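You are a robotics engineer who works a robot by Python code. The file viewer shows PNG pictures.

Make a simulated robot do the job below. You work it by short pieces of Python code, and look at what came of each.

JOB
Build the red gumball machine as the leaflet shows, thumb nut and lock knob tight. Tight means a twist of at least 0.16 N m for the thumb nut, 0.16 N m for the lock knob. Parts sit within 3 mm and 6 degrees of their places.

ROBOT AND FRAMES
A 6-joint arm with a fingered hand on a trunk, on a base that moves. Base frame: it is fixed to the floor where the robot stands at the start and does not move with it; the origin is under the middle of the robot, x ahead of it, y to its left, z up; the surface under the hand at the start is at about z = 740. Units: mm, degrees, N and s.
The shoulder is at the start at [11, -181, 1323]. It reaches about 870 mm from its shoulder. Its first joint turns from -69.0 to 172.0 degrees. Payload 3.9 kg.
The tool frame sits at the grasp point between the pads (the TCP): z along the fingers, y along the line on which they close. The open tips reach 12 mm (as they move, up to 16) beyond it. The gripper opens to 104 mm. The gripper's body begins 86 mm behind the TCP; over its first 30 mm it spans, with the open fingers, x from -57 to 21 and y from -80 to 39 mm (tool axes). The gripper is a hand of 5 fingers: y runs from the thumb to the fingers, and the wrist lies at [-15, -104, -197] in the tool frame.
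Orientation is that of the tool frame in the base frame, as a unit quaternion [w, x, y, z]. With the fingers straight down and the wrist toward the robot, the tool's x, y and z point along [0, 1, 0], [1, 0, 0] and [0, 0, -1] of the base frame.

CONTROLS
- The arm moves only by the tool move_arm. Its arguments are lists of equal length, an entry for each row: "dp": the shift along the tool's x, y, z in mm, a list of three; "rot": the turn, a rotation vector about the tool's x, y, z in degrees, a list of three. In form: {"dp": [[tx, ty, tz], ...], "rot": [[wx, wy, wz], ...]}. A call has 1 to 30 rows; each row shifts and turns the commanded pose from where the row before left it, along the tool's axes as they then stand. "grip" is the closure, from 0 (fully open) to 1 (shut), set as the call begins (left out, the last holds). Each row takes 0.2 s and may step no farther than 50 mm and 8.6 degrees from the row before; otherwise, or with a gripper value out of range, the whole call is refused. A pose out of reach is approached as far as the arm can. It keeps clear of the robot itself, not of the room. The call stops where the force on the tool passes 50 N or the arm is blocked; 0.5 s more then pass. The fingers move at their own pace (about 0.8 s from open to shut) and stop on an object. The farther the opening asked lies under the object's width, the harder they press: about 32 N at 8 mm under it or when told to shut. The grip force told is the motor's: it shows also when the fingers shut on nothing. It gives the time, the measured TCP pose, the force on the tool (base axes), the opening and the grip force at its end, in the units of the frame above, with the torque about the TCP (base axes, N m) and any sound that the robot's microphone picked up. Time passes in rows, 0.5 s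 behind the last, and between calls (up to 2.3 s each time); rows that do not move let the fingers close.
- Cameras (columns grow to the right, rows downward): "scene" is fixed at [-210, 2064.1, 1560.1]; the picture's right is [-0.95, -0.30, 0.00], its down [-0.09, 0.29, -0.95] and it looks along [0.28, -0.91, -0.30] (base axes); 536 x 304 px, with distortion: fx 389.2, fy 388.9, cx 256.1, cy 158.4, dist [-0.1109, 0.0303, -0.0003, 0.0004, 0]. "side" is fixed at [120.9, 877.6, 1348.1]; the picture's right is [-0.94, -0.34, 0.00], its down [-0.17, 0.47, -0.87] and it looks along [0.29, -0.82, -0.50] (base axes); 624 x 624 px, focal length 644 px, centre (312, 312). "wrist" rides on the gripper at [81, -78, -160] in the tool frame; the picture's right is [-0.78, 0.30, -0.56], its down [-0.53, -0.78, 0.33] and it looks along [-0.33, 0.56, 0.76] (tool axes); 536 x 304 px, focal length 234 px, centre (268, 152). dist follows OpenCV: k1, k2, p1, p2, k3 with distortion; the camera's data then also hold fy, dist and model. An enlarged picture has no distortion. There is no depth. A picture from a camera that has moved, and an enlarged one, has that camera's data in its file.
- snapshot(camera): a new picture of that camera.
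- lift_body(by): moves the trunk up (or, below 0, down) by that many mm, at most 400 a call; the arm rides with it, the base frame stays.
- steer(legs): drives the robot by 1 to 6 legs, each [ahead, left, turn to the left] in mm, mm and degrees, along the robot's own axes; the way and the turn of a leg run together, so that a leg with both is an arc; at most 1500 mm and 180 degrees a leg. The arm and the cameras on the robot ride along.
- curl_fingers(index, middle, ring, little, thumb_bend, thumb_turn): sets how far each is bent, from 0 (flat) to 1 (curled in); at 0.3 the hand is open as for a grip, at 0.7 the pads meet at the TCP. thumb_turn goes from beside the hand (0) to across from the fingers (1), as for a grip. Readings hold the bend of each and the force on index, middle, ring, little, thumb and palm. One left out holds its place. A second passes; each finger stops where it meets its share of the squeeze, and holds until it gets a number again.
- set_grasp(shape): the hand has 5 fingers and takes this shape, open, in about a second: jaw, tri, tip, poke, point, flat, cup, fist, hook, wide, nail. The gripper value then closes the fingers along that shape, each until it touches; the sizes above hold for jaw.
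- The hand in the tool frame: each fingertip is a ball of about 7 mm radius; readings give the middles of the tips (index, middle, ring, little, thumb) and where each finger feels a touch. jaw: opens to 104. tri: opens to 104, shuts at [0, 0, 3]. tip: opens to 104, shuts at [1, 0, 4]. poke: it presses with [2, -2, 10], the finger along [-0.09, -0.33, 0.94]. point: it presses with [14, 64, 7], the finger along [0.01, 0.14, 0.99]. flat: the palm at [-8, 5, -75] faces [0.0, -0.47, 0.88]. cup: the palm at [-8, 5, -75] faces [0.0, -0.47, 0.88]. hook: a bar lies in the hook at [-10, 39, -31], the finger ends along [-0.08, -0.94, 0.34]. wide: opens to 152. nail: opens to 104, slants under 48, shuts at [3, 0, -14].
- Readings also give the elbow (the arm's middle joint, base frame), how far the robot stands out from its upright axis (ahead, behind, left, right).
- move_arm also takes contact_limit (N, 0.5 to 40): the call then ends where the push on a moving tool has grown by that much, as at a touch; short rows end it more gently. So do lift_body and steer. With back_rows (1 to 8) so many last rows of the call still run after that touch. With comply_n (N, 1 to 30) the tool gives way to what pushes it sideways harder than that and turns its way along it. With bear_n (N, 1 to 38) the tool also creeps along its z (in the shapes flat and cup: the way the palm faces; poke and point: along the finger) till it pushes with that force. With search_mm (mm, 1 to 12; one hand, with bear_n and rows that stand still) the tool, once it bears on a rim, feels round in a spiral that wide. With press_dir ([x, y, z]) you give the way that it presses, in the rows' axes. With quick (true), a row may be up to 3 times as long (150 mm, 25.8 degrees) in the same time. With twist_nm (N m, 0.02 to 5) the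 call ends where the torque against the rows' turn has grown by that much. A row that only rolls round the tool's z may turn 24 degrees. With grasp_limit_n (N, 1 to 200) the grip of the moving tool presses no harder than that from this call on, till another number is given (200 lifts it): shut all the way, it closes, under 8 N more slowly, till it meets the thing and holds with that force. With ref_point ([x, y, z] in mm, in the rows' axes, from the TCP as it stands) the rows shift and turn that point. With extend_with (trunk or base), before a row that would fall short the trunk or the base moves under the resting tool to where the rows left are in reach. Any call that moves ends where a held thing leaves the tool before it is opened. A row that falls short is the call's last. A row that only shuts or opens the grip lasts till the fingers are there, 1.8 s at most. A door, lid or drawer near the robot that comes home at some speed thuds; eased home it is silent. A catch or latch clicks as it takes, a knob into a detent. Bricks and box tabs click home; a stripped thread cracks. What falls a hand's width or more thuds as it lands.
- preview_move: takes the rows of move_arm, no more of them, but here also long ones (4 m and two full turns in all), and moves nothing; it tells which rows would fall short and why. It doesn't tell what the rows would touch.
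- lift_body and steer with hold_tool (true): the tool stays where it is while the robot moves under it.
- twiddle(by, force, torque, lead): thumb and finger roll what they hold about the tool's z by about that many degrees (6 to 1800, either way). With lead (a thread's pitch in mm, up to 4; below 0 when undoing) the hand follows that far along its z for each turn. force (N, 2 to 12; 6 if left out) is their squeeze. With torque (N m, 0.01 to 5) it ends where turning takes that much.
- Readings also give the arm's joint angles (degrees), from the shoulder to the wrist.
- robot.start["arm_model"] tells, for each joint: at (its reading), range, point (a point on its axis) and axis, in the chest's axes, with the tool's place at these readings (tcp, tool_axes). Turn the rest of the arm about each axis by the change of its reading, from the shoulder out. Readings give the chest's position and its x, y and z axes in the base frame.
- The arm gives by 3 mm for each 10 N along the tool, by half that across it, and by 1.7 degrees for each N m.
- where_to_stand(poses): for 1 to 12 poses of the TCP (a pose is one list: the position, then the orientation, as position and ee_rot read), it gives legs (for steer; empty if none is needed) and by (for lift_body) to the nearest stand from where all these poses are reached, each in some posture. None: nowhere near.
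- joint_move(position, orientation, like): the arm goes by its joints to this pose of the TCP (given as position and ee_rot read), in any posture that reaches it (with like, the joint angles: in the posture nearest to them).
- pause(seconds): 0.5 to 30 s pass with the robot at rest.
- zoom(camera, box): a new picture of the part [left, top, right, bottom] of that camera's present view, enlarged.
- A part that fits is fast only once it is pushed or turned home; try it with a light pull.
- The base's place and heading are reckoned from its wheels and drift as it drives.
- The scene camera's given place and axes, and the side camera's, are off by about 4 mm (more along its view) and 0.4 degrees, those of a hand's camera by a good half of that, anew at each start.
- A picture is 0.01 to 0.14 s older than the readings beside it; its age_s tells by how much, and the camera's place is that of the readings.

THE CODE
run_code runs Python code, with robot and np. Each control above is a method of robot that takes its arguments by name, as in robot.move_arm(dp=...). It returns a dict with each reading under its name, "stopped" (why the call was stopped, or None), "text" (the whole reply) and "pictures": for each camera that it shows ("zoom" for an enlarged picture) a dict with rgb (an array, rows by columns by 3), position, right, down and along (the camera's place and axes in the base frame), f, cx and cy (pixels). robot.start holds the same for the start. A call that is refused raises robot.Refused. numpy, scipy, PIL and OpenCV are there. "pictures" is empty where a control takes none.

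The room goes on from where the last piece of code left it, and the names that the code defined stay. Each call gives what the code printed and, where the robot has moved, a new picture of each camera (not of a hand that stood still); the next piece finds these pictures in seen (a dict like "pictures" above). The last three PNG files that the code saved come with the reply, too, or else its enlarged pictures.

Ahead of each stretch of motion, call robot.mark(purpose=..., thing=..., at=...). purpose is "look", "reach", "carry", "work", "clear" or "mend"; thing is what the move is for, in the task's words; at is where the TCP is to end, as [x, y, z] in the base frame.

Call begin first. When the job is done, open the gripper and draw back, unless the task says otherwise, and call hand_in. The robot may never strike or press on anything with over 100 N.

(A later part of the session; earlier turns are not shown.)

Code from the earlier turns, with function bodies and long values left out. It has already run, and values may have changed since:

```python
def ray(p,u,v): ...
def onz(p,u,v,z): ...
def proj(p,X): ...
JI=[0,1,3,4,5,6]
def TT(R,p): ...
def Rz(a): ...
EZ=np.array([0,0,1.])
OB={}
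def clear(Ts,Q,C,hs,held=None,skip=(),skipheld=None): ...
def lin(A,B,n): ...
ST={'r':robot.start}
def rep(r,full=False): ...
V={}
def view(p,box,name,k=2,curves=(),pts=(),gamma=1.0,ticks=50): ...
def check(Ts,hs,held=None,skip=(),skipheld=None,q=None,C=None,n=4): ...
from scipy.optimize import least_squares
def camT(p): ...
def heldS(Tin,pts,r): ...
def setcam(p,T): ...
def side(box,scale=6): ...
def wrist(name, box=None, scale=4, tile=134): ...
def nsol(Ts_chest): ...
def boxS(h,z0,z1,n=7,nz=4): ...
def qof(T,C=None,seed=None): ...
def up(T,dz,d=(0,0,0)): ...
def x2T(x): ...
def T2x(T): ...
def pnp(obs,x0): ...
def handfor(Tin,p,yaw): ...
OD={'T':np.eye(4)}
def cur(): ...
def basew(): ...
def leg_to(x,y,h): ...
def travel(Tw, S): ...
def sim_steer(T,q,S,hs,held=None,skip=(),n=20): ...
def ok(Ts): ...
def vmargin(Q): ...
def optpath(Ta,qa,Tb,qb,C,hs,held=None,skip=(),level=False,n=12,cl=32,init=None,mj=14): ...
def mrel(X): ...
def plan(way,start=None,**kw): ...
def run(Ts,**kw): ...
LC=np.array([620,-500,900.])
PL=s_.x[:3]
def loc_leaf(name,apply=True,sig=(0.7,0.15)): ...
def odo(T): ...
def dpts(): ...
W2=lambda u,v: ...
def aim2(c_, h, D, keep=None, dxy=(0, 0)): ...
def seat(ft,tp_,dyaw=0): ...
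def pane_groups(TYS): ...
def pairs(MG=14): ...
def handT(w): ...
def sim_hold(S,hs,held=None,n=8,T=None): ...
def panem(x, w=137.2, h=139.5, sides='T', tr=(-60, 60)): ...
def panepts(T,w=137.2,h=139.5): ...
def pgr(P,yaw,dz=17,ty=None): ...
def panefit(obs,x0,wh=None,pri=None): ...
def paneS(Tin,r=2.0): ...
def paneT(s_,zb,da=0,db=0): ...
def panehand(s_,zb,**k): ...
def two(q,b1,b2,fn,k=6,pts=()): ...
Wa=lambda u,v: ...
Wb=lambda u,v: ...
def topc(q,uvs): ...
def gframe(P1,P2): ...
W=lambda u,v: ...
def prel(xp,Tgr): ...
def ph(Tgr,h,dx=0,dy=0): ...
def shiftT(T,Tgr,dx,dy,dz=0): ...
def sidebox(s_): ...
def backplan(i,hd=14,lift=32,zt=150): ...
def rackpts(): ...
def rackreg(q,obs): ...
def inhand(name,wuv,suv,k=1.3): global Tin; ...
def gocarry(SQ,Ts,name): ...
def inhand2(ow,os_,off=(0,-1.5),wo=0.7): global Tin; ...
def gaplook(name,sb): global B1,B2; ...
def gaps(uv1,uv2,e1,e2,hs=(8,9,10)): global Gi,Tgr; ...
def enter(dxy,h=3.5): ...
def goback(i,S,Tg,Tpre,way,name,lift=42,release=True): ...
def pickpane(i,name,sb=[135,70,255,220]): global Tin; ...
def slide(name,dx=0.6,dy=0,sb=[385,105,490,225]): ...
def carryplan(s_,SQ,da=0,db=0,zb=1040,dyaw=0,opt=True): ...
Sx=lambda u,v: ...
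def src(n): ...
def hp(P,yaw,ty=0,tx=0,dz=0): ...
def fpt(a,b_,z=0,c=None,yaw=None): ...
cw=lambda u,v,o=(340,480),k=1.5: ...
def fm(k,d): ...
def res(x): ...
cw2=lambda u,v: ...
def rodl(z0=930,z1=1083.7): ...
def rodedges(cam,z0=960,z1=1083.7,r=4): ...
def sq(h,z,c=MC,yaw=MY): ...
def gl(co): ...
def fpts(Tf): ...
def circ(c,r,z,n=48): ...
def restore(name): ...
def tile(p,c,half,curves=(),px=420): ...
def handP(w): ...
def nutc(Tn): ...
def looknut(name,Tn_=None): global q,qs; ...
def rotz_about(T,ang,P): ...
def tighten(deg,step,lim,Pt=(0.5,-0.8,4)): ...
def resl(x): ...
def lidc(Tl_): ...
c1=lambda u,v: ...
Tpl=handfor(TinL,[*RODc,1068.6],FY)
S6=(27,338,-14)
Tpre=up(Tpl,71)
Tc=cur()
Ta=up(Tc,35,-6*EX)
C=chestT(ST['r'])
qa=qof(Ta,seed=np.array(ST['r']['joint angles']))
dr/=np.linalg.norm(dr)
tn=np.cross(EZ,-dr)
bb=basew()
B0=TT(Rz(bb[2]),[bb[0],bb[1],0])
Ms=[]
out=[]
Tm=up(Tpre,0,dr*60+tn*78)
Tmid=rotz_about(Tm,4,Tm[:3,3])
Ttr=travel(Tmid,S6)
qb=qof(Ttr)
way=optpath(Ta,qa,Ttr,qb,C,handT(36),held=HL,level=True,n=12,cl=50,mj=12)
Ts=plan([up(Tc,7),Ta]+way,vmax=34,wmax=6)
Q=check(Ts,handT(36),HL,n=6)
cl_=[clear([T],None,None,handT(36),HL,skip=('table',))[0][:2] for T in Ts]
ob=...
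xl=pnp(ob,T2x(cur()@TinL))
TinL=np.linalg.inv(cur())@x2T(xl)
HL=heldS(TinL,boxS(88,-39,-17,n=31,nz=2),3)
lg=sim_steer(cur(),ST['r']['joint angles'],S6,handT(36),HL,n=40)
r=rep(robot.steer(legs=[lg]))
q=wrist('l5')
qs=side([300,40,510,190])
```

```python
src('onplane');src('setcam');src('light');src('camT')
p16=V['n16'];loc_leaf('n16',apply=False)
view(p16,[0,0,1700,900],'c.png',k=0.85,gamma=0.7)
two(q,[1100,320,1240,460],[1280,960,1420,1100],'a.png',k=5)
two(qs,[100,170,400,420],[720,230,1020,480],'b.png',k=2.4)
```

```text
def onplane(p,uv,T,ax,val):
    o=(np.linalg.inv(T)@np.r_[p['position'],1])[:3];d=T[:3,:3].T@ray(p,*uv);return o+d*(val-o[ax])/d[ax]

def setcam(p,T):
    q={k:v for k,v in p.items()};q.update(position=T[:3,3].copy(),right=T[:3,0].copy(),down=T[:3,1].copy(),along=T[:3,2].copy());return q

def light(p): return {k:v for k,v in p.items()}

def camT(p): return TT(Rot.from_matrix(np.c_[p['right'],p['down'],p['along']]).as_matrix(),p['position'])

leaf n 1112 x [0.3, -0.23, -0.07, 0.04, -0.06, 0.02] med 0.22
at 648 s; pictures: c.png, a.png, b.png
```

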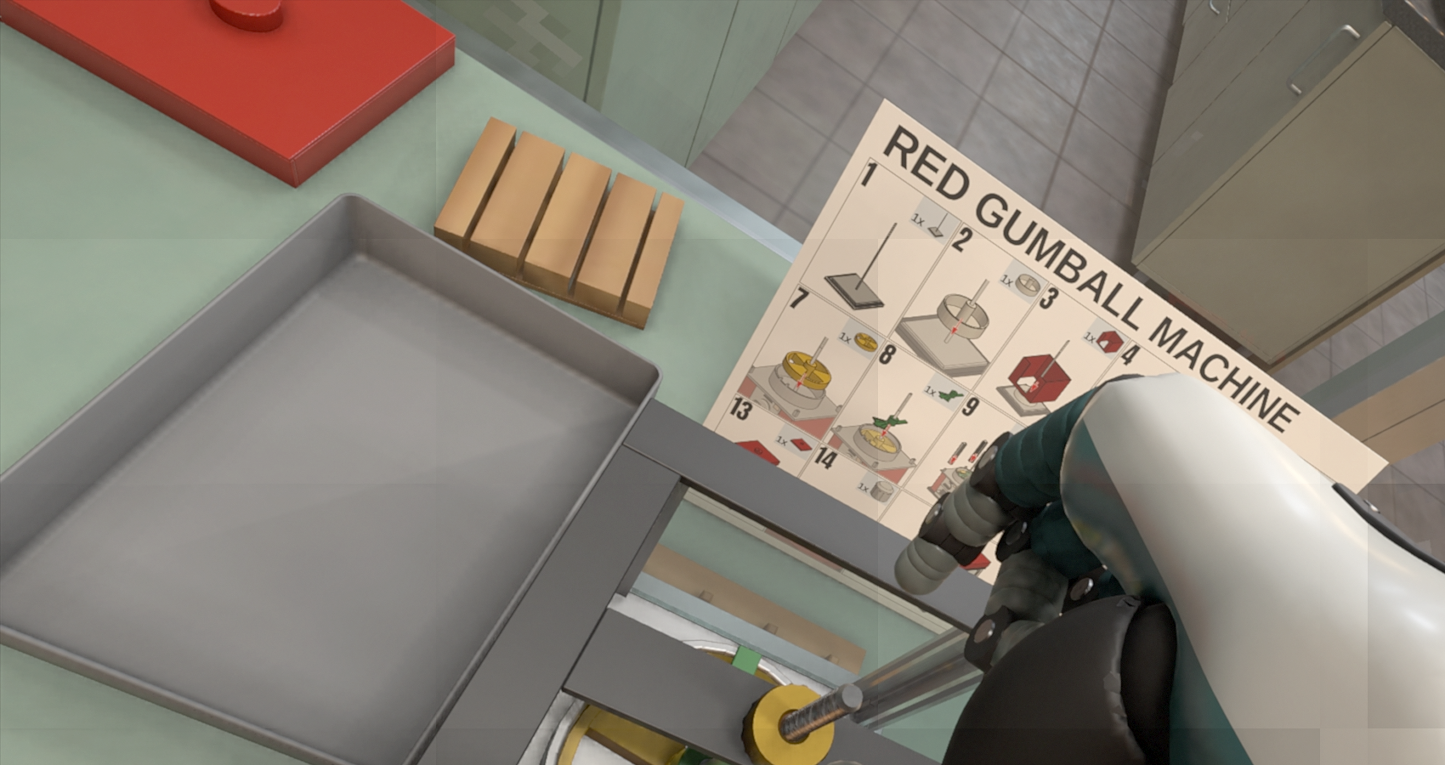

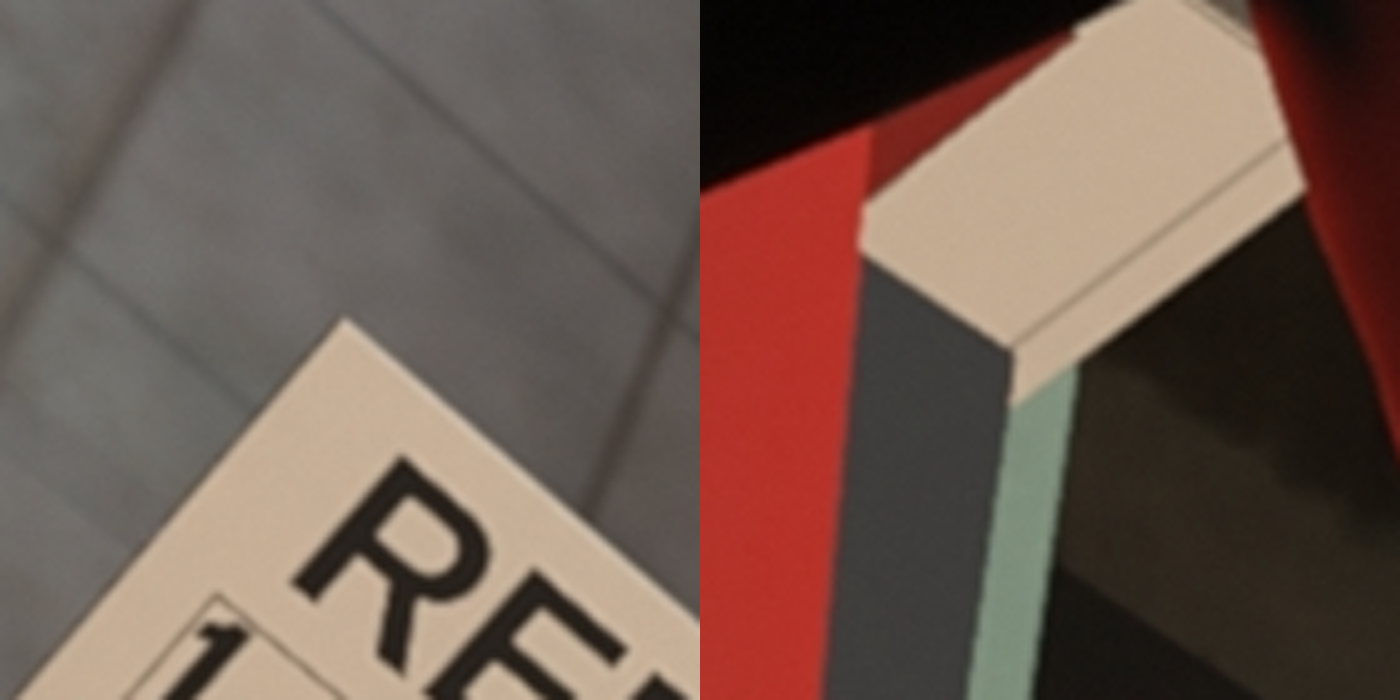

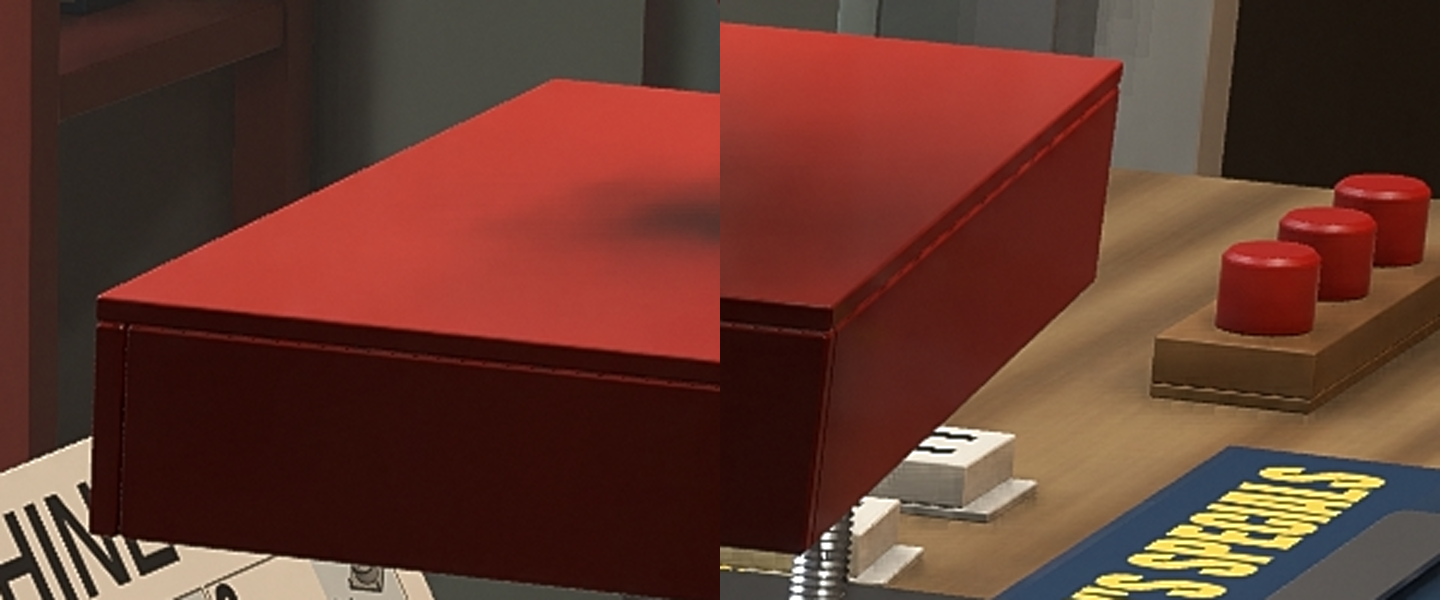

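```python
az,el=np.radians(PL[:2]);nL=np.array([np.cos(el)*np.cos(az),np.cos(el)*np.sin(az),np.sin(el)]);OL=LC+nL*PL[2]
d_=ray(p16,884/.85,98/.85);Plf=p16['position']+d_*((OL-p16['position'])@nL)/(d_@nL)
zr=OB['rack'][0][2]+OB['rack'][2][2];Pr1=onz(p16,492/.85,117/.85,zr);Pr2=onz(p16,437/.85,222/.85,zr);print(Plf,Pr1,Pr2)
fo=[([90.4,90.4,0],(429,628)),([-90.4,90.4,0],(1041,710)),([-90.4,-90.4,0],(1213,561)),([90.4,-90.4,0],(659,498))]
s=least_squares(lambda x:np.r_[np.concatenate([proj(qs,x[:3]+Rz(x[3])@np.array(X))-np.array(uv)/1.1 for X,uv in fo]),(x[1]+396.3)*1],[336,-396,1026.7,-7.5]);print('frame',s.x,s.fun.round(1));xF=s.x
Pfc=np.r_[xF[:3]]+Rz(xF[3])@[90.4,-90.4,0]
WO_=[(Plf,(1168.8,383.4)),(Pfc,(1342.4,1030.2)),(Pr1,c1(551,65)),(Pr2,c1(474,203))]
h=90.5
LS=[([h,-h,-14.5],(100+555/2.4,170+79/2.4)),([h,h,-14.5],(100+98/2.4,170+294/2.4)),([h,h,-41.8],(100+89/2.4,170+532/2.4)),([-h,-h,-14.5],(720+402/2.4,230+62/2.4)),([-h,-h,-41.8],(720+376/2.4,230+281/2.4)),([-h,h,-14.5],(720+113/2.4,230+306/2.4)),([-h,h,-41.8],(720+91/2.4,230+549/2.4)),([0,0,0],(587/1.1,245/1.1))]
LW=[([h,h,-14.5],c1(677,58)),([-h,h,-14.5],c1(68,982)),([0,0,0],c1(942,592))]
Tc=cur();pv=Tc[:3,3]
def Dm(x): return TT(Rz(x[2]),pv+[x[0],x[1],0])@TT(np.eye(3),-pv)
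def rj(x):
    cam=setcam(q,Dm(x)@camT(q));Tl_=x2T(x[3:9])
    return np.concatenate([proj(cam,X)-uv for X,uv in WO_]+[proj(cam,(Tl_@np.r_[X,1])[:3])-uv for X,uv in LW]+[proj(qs,(Tl_@np.r_[X,1])[:3])-uv for X,uv in LS])
s=least_squares(rj,np.r_[0,0,0,T2x(Tc@TinL)]);print(s.x,s.fun.round(1))
print('side only',pnp([(qs,X,uv) for X,uv in LS],s.x[3:]))
```

```text
[ 703.65 -370.68 1005.31] [ 789.42 -129.83  768.  ] [ 674.18 -140.44  768.  ]
frame [ 335.3  -396.46 1026.9    -7.9 ] [ 0.7 -0.5 -0.6 -1.6  1.7  2.  -1.9  0.3 -0.2]
[  10.43    5.37    0.83  392.45 -299.94 1138.18   -0.78    1.34   -1.44] [-1.3 -1.7  2.7  2.1 -0.6 -1.8  2.2 -5.7 -0.3 -0.1 -0.3 -0.1  0.8  1.1 -0.7  0.6  0.4  0.5  0.3 -0.3  0.1 -0.2 -0.8 -0.4  0.6 -0.6 -2.1  0.8  0.6 -0.4]
pnp [392.16, -298.95, 1138.38, -0.79, 1.35, -1.45] 1.7
side only [ 392.16 -298.95 1138.38   -0.79    1.35   -1.45]
at 648 s; pictures: none, as the robot has not moved
```

```python
OD['T']=Dm(s.x)@OD['T'];xl=s.x[3:].copy();xl[:3]=[392.3,-299.6,1138.25]
TinL=np.linalg.inv(cur())@x2T(xl);HL=heldS(TinL,boxS(88,-39,-17,n=31,nz=2),3)
RODc=np.array([335.7,-396.3]);FY=-7.7
Th=handfor(TinL,[*RODc,1138],FY);T1=handfor(TinL,[*RODc,1117],FY)
Ts=plan([lin(cur(),Th,2)[0],Th,T1],vmax=24,wmax=3,blend=0.7);check(Ts,handT(36),HL)
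if ok(Ts+[up(T1,-25),up(T1,-49)]):
    r=run(Ts)
    q=wrist('l6');qs=side([345,55,505,175]);V['l6s']=qs;print(T2x(cur()@TinL))
    view(q,[200,250,1500,1216],'a.png',k=1.1,gamma=0.7,curves=lidc(cur()@TinL));view(qs,[0,0,960,720],'b.png',k=1.5,gamma=0.7,curves=lidc(cur()@TinL))
```

```text
rows 7 ikerr 0.0 margin 37 maxstep 4 min|q6| 76 qend [ 34.  63.  65.  70. -76. -25.] [(9.5, 'p:rod', 1), (29.4, 'h:rod', 7), (48.0, 'p:topframe', 7), (53.0, 'p:nut', 0)]
t650.2 stop: None pos [324.4, -399.6, 1117.3] F [0.5, 0.6, -4.3] M [0.0, 0.0, -0.01] w 25.0 ff 24.9 q [33.1, 63.7, 0.0, 65.4, 70.5, -75.0, -25.1] base [20.0, 339.8, -13.3]
  err [-1.84 -1.96  0.19] [-0.01, -0.06, 0.14]
[ 333.87 -398.26 1117.19   -7.56   -0.01   -0.06]
at 650 s; pictures: scene, wrist, side, a.png, b.png
```

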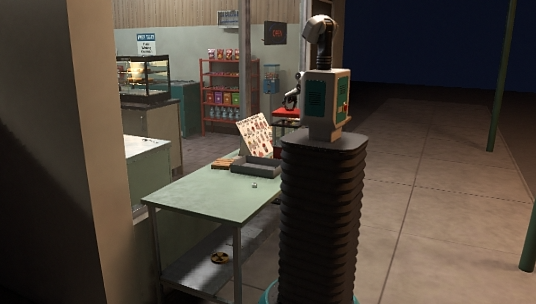

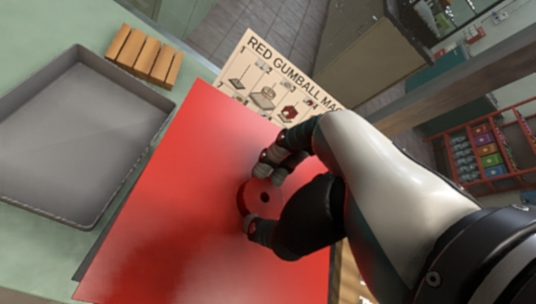

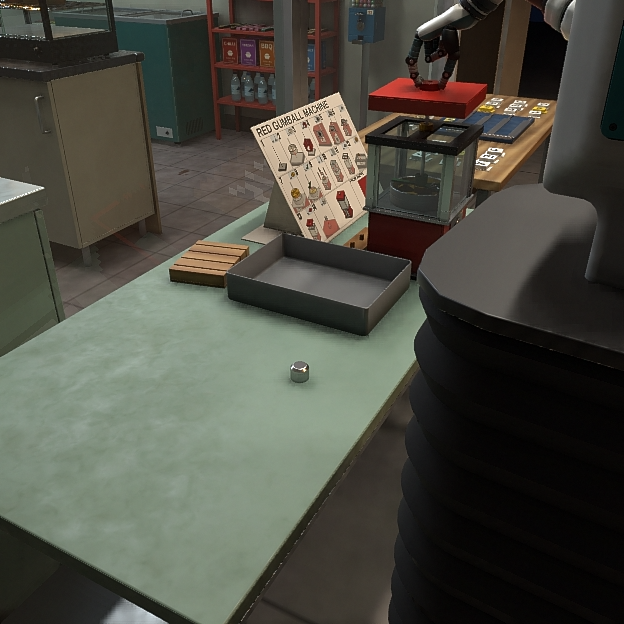

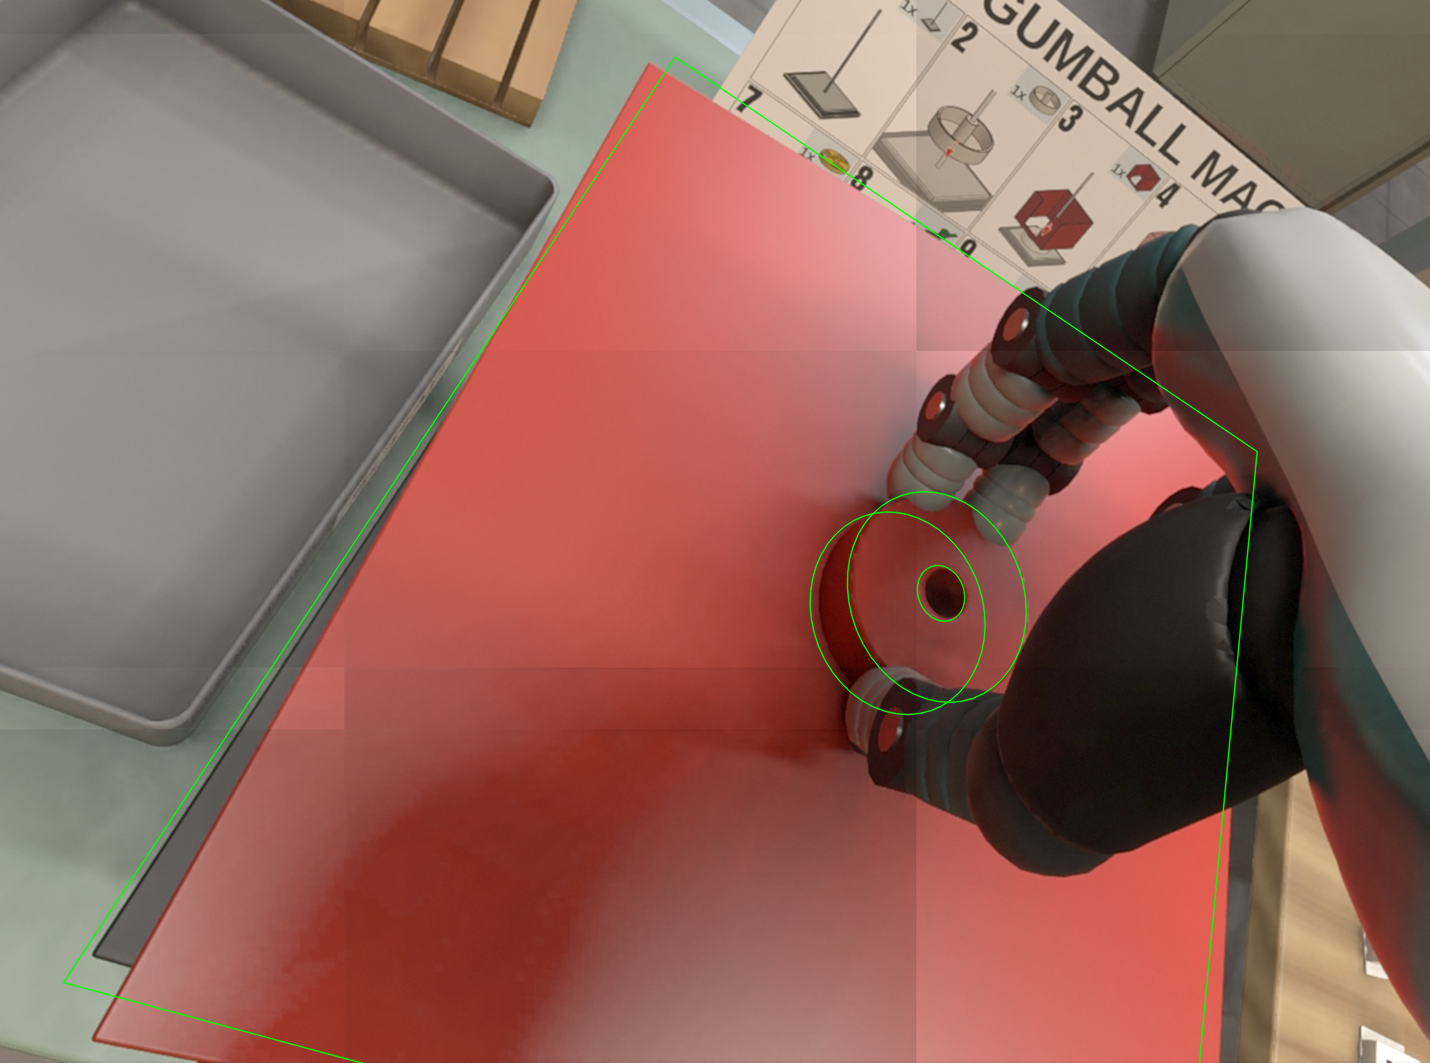

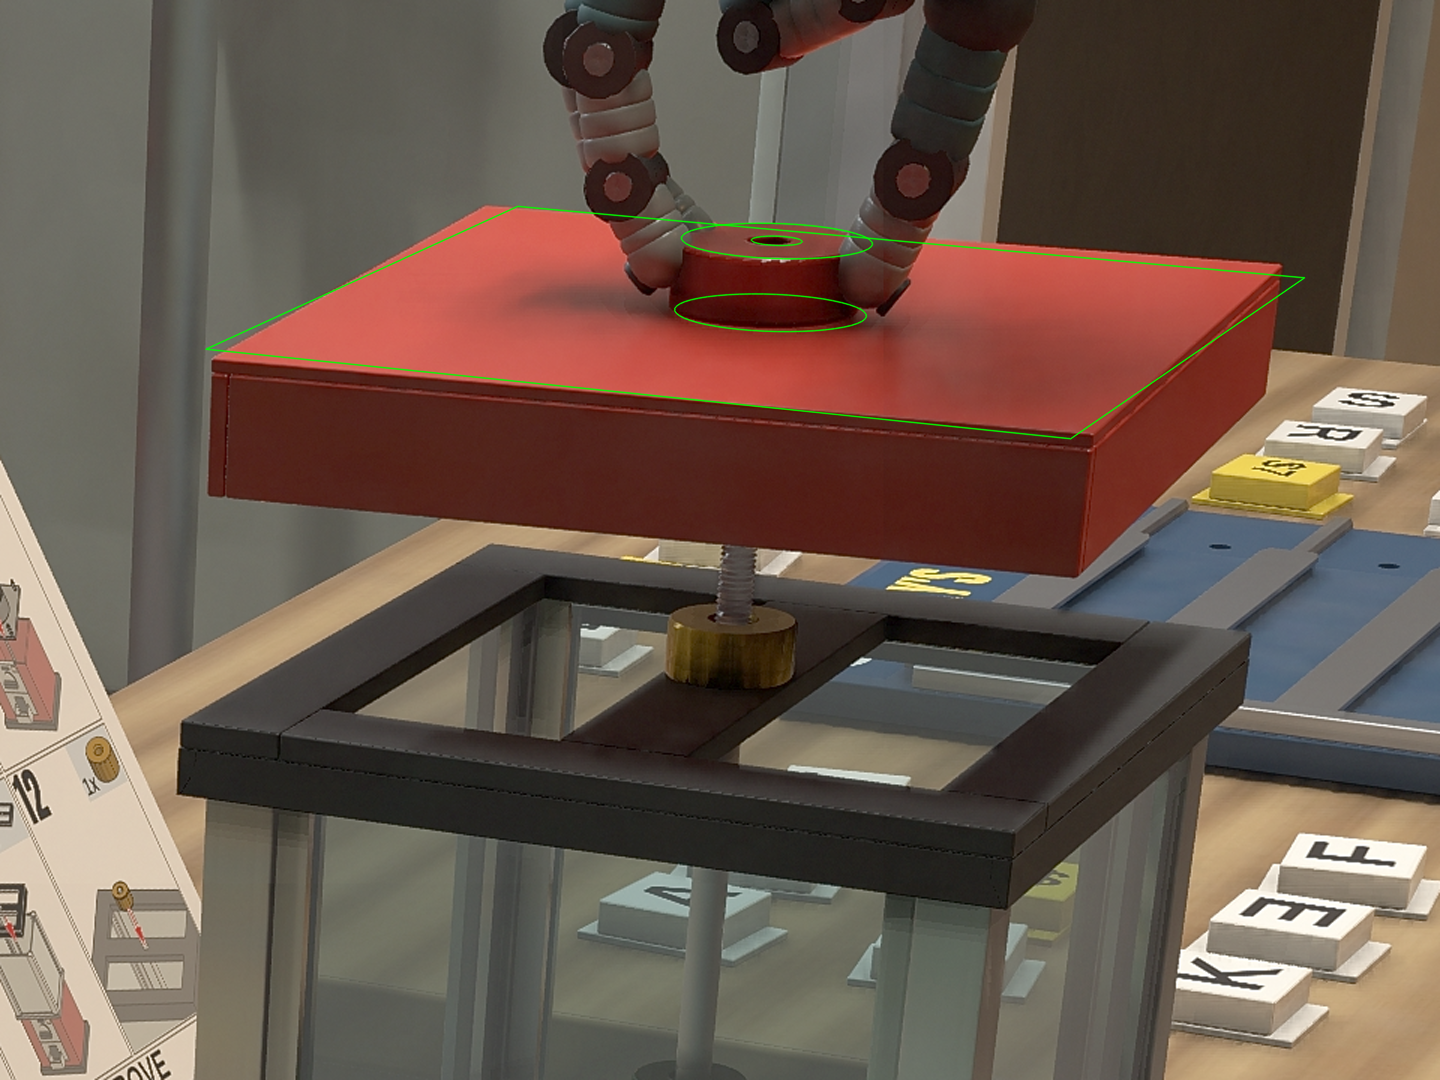

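```python
loc_leaf('l6',apply=True);q=V['l6']
def lidfit(q,qs,LW,LS,x0):
    s=least_squares(lambda x:np.concatenate([proj(q,(x2T(x)@np.r_[X,1])[:3])-uv for X,uv in LW]+[proj(qs,(x2T(x)@np.r_[X,1])[:3])-uv for X,uv in LS]),x0);print(s.x,s.fun.round(1));return s.x
k15=lambda u,v:np.array([u,v])/1.5
LS=[([h,-h,-14.5],k15(485,206)),([h,h,-14.5],k15(212,359)),([h,h,-41.8],k15(209,495)),([-h,-h,-14.5],k15(1282,264)),([-h,-h,-41.8],k15(1267,390)),([-h,h,-14.5],k15(1093,435)),([-h,h,-41.8],k15(1080,578)),([0,0,0],k15(772,240))]
LW=[([h,h,-14.5],c1(650,63)),([-h,h,-14.5],c1(92,1040)),([0,0,0],c1(945,594))]
xl=lidfit(q,qs,LW,LS,T2x(cur()@TinL))
pnp([(qs,X,uv) for X,uv in LS],xl)
print('frame corner by wrist',onz(q,*c1(92,955),1026.9),np.r_[xF[:3]]+Rz(xF[3])@[-90.4,90.4,0])
```

```text
leaf n 509 x [1.79, -0.53, 0.38, 0.19, -0.07, -0.07] med 0.25
[ 335.66 -399.86 1117.35   -4.44   -0.46    0.3 ] [ 0.1  2.  -0.8 -0.5  0.4  1.  -0.1 -1.   1.   0.1 -0.2  0.2 -0.8 -0.5 -1.5  1.5  1.1 -0.5 -0.8 -0.4 -1.5 -1.3]
pnp [335.37, -398.79, 1117.5, -4.55, -0.46, 0.35] 1.6
frame corner by wrist [ 257.73 -295.3  1026.9 ] [ 258.18 -294.49 1026.9 ]
at 650 s; pictures: none, as the robot has not moved
```

```python
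TinL=np.linalg.inv(cur())@x2T(xl)
RL=[335.7,-396.6]
T1=handfor(TinL,[*RL,1112],FY);T2=handfor(TinL,[*RL,1088],FY)
Ts=[cur()]+lin(cur(),T1,3)+lin(T1,T2,6)
r=run(Ts,contact_limit=3)
q=wrist('l7');qs=side([345,55,505,175]);V['l7s']=qs;print(T2x(cur()@TinL),r['finger forces'])
view(q,[200,250,1500,1216],'a.png',k=1.1,gamma=0.7,curves=lidc(cur()@TinL));view(qs,[0,0,960,720],'b.png',k=1.5,gamma=0.7,curves=lidc(cur()@TinL))
```

```text
t652.5 stop: stopped in row 9: the force on the tool changed by as much as was asked; the commanded pose now lies on the row's line, as far along as the tool got pos [325.8, -393.8, 1096.2] F [0.7, -1.2, -2.6] M [-0.02, 0.01, -0.02] w 25.1 ff 25.0 q [25.8, 65.1, 0.0, 69.6, 71.7, -69.3, -18.8] base [20.0, 339.8, -13.3]
  err [1.22 2.82 8.9 ] [-0.16, 0.09, -0.2]
[ 336.92 -393.78 1096.91   -7.9    -0.16    0.09] [12.5, 14.2, 0.0, 0.0, 21.4, 0.0]
at 652 s; pictures: scene, wrist, side, a.png, b.png
```

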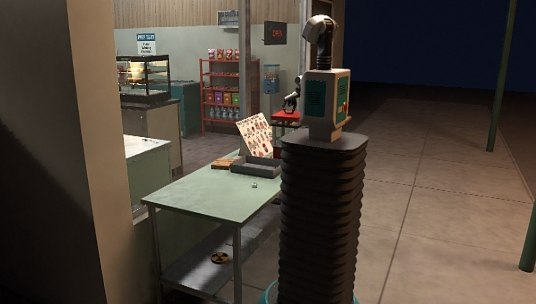

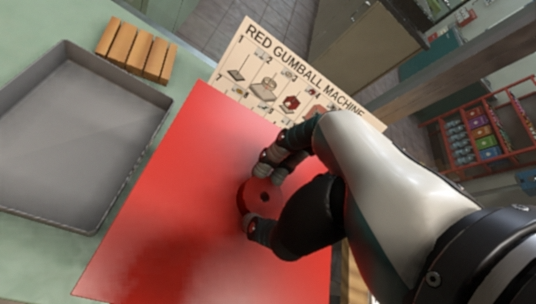

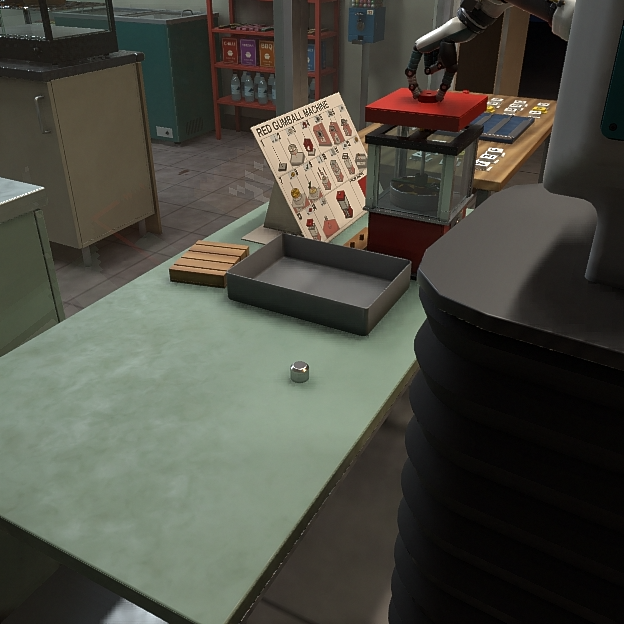

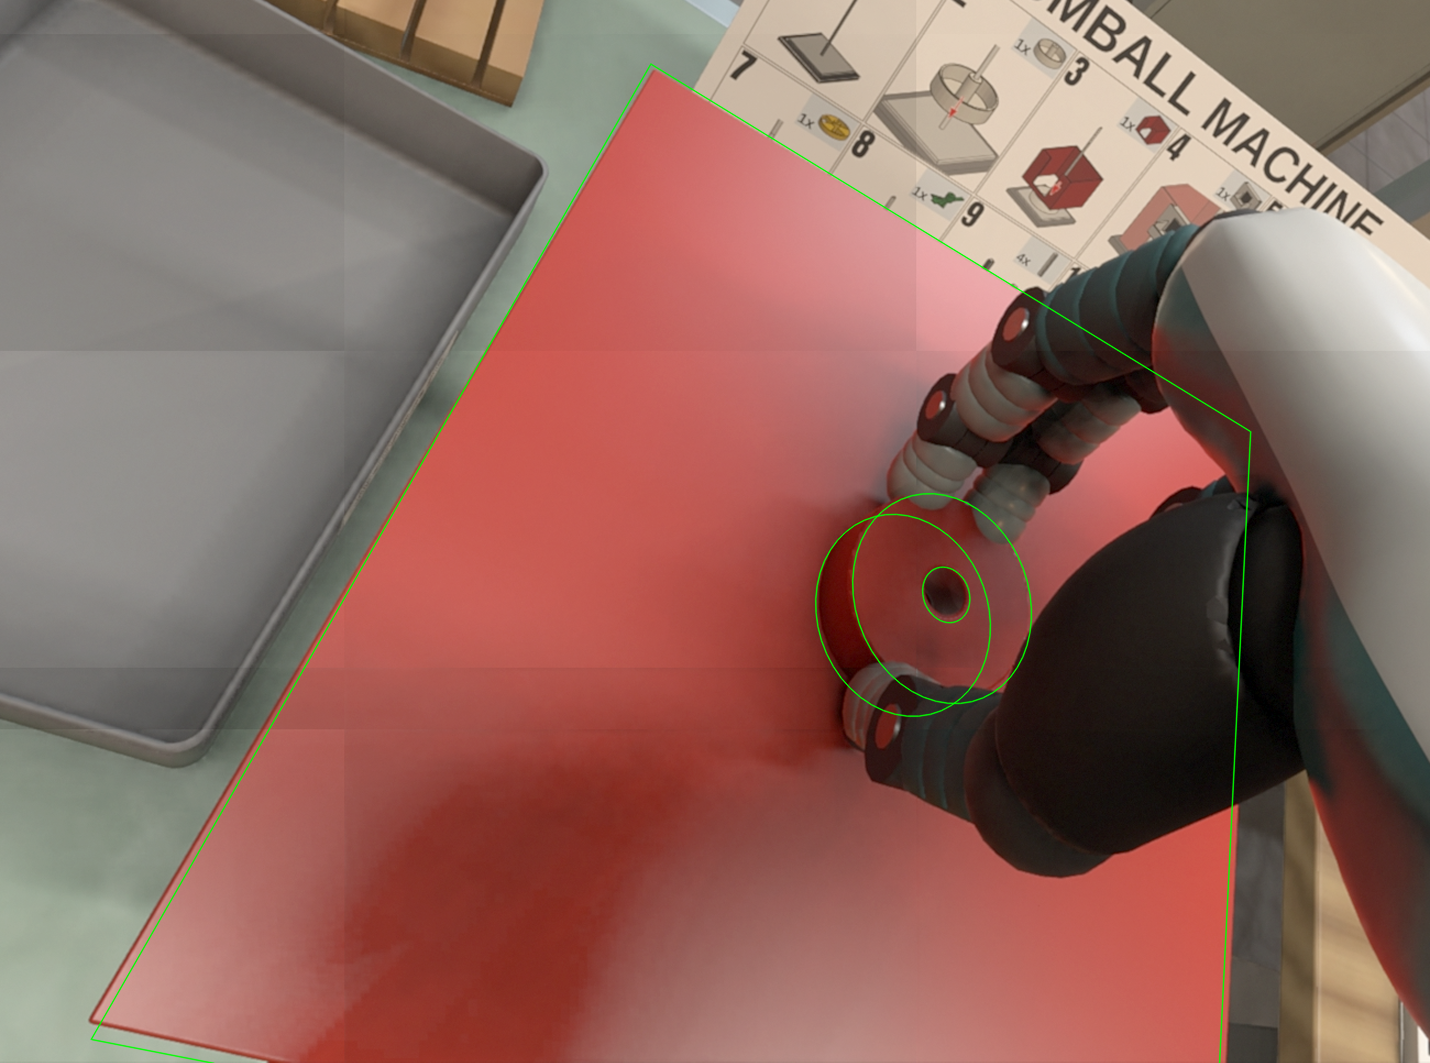

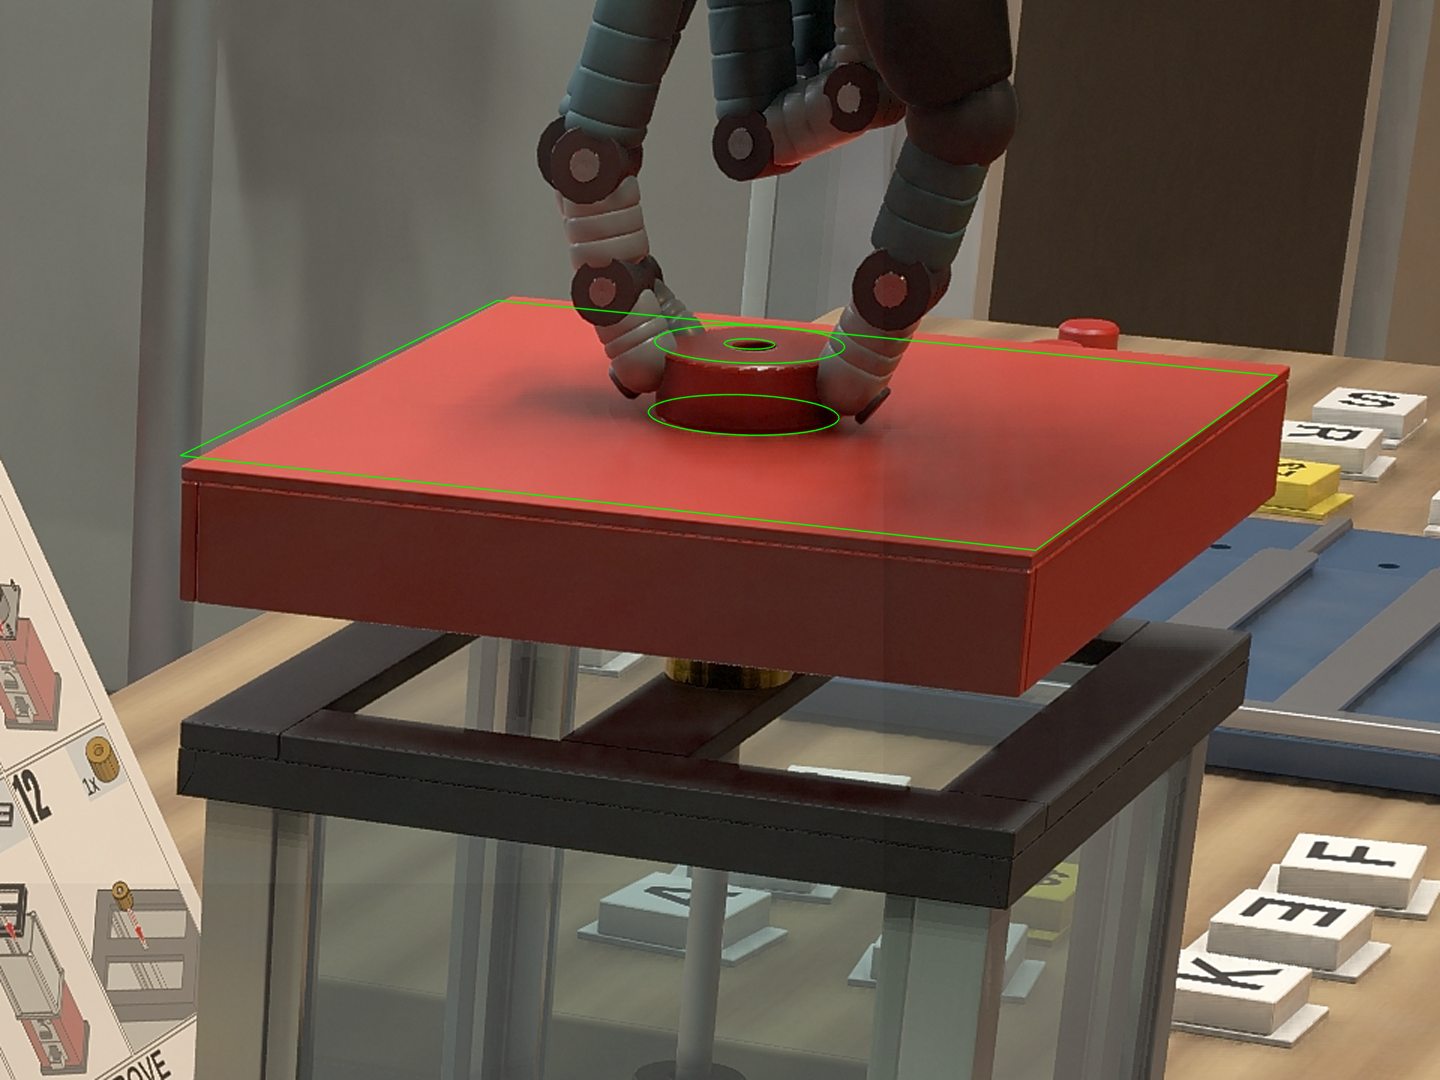

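```python
xx=loc_leaf('l7',apply=True);q=V['l7']
LS=[([h,-h,-14.5],k15(514,296)),([h,h,-14.5],k15(182,466)),([h,h,-41.8],k15(180,599)),([-h,-h,-14.5],k15(1289,366)),([-h,-h,-41.8],k15(1277,495)),([-h,h,-14.5],k15(1033,555)),([-h,h,-41.8],k15(1020,697)),([0,0,0],k15(752,343))]
LW=[([h,h,-14.5],c1(655,66)),([-h,h,-14.5],c1(89,1021)),([0,0,0],c1(945,593))]
xl=lidfit(q,qs,LW,LS,T2x(cur()@TinL))
view(q,[990,720,1130,860],'a.png',k=6,gamma=0.45,curves=rodedges(q,1060),pts=[[*RODc,1083.7]])
```

```text
leaf n 759 x [-1.89, -0.37, 0.22, 0.04, 0.02, -0.05] med 0.22
[ 335.63 -393.83 1097.01   -8.68   -1.08    0.66] [ 0.1  2.8 -0.8 -1.7  0.1 -1.6 -2.  -0.2  1.5 -1.   0.6 -0.9  0.5  0.4 -1.6 -0.3  1.3  0.3  0.7 -0.4  2.4  0.6]
at 652 s; pictures: a.png
```

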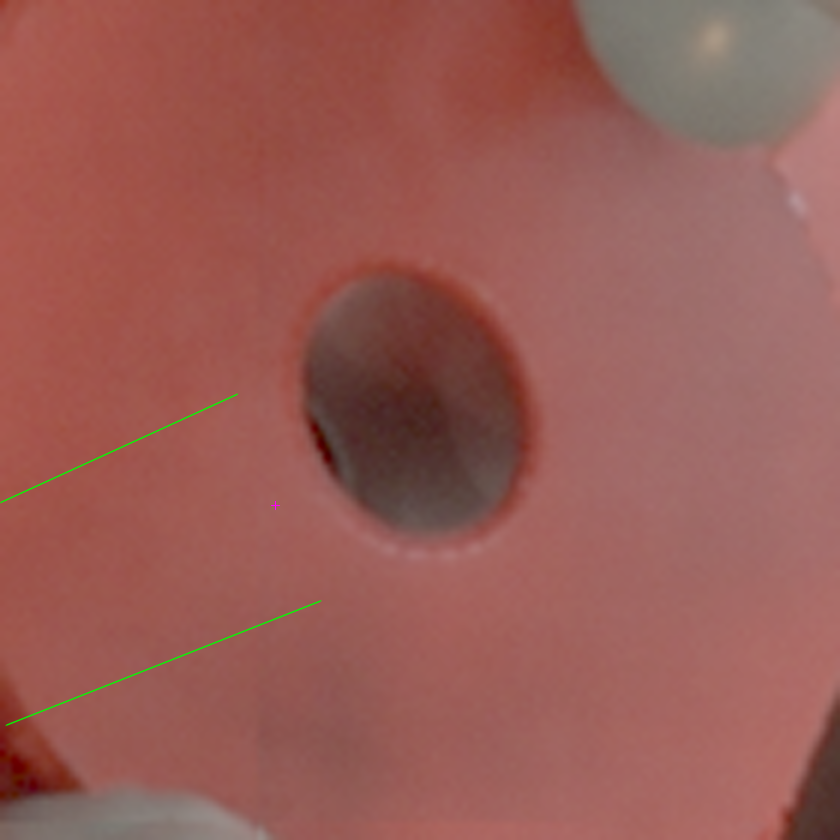

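```python
TinL=np.linalg.inv(cur())@x2T(xl)
RL=[335.7,-396.1]
T1=handfor(TinL,[*RL,1096],FY);T2=handfor(TinL,[*RL,1075],FY)
Ts=[cur()]+lin(cur(),T1,2)+lin(T1,T2,5)
r=run(Ts,contact_limit=4)
q=wrist('l8');qs=side([345,55,505,175]);V['l8s']=qs;print(T2x(cur()@TinL),r['finger forces'])
view(q,[200,250,1500,1216],'a.png',k=1.1,gamma=0.7,curves=lidc(cur()@TinL));view(qs,[0,0,960,720],'b.png',k=1.5,gamma=0.7,curves=lidc(cur()@TinL))
```

```text
t654.3 stop: None pos [326.1, -398.8, 1074.3] F [-0.1, 0.3, -4.1] M [0.01, 0.02, 0.01] w 25.8 ff 24.7 q [27.0, 63.0, 0.0, 65.1, 72.6, -68.4, -23.6] base [20.0, 339.8, -13.3]
  err [-0.13 -2.16 -0.23] [-0.02, -0.15, 0.04]
[ 335.57 -398.26 1074.77   -7.66   -0.02   -0.15] [12.3, 12.8, 0.0, 0.0, 21.2, 0.0]
at 654 s; pictures: scene, wrist, side, a.png, b.png
```

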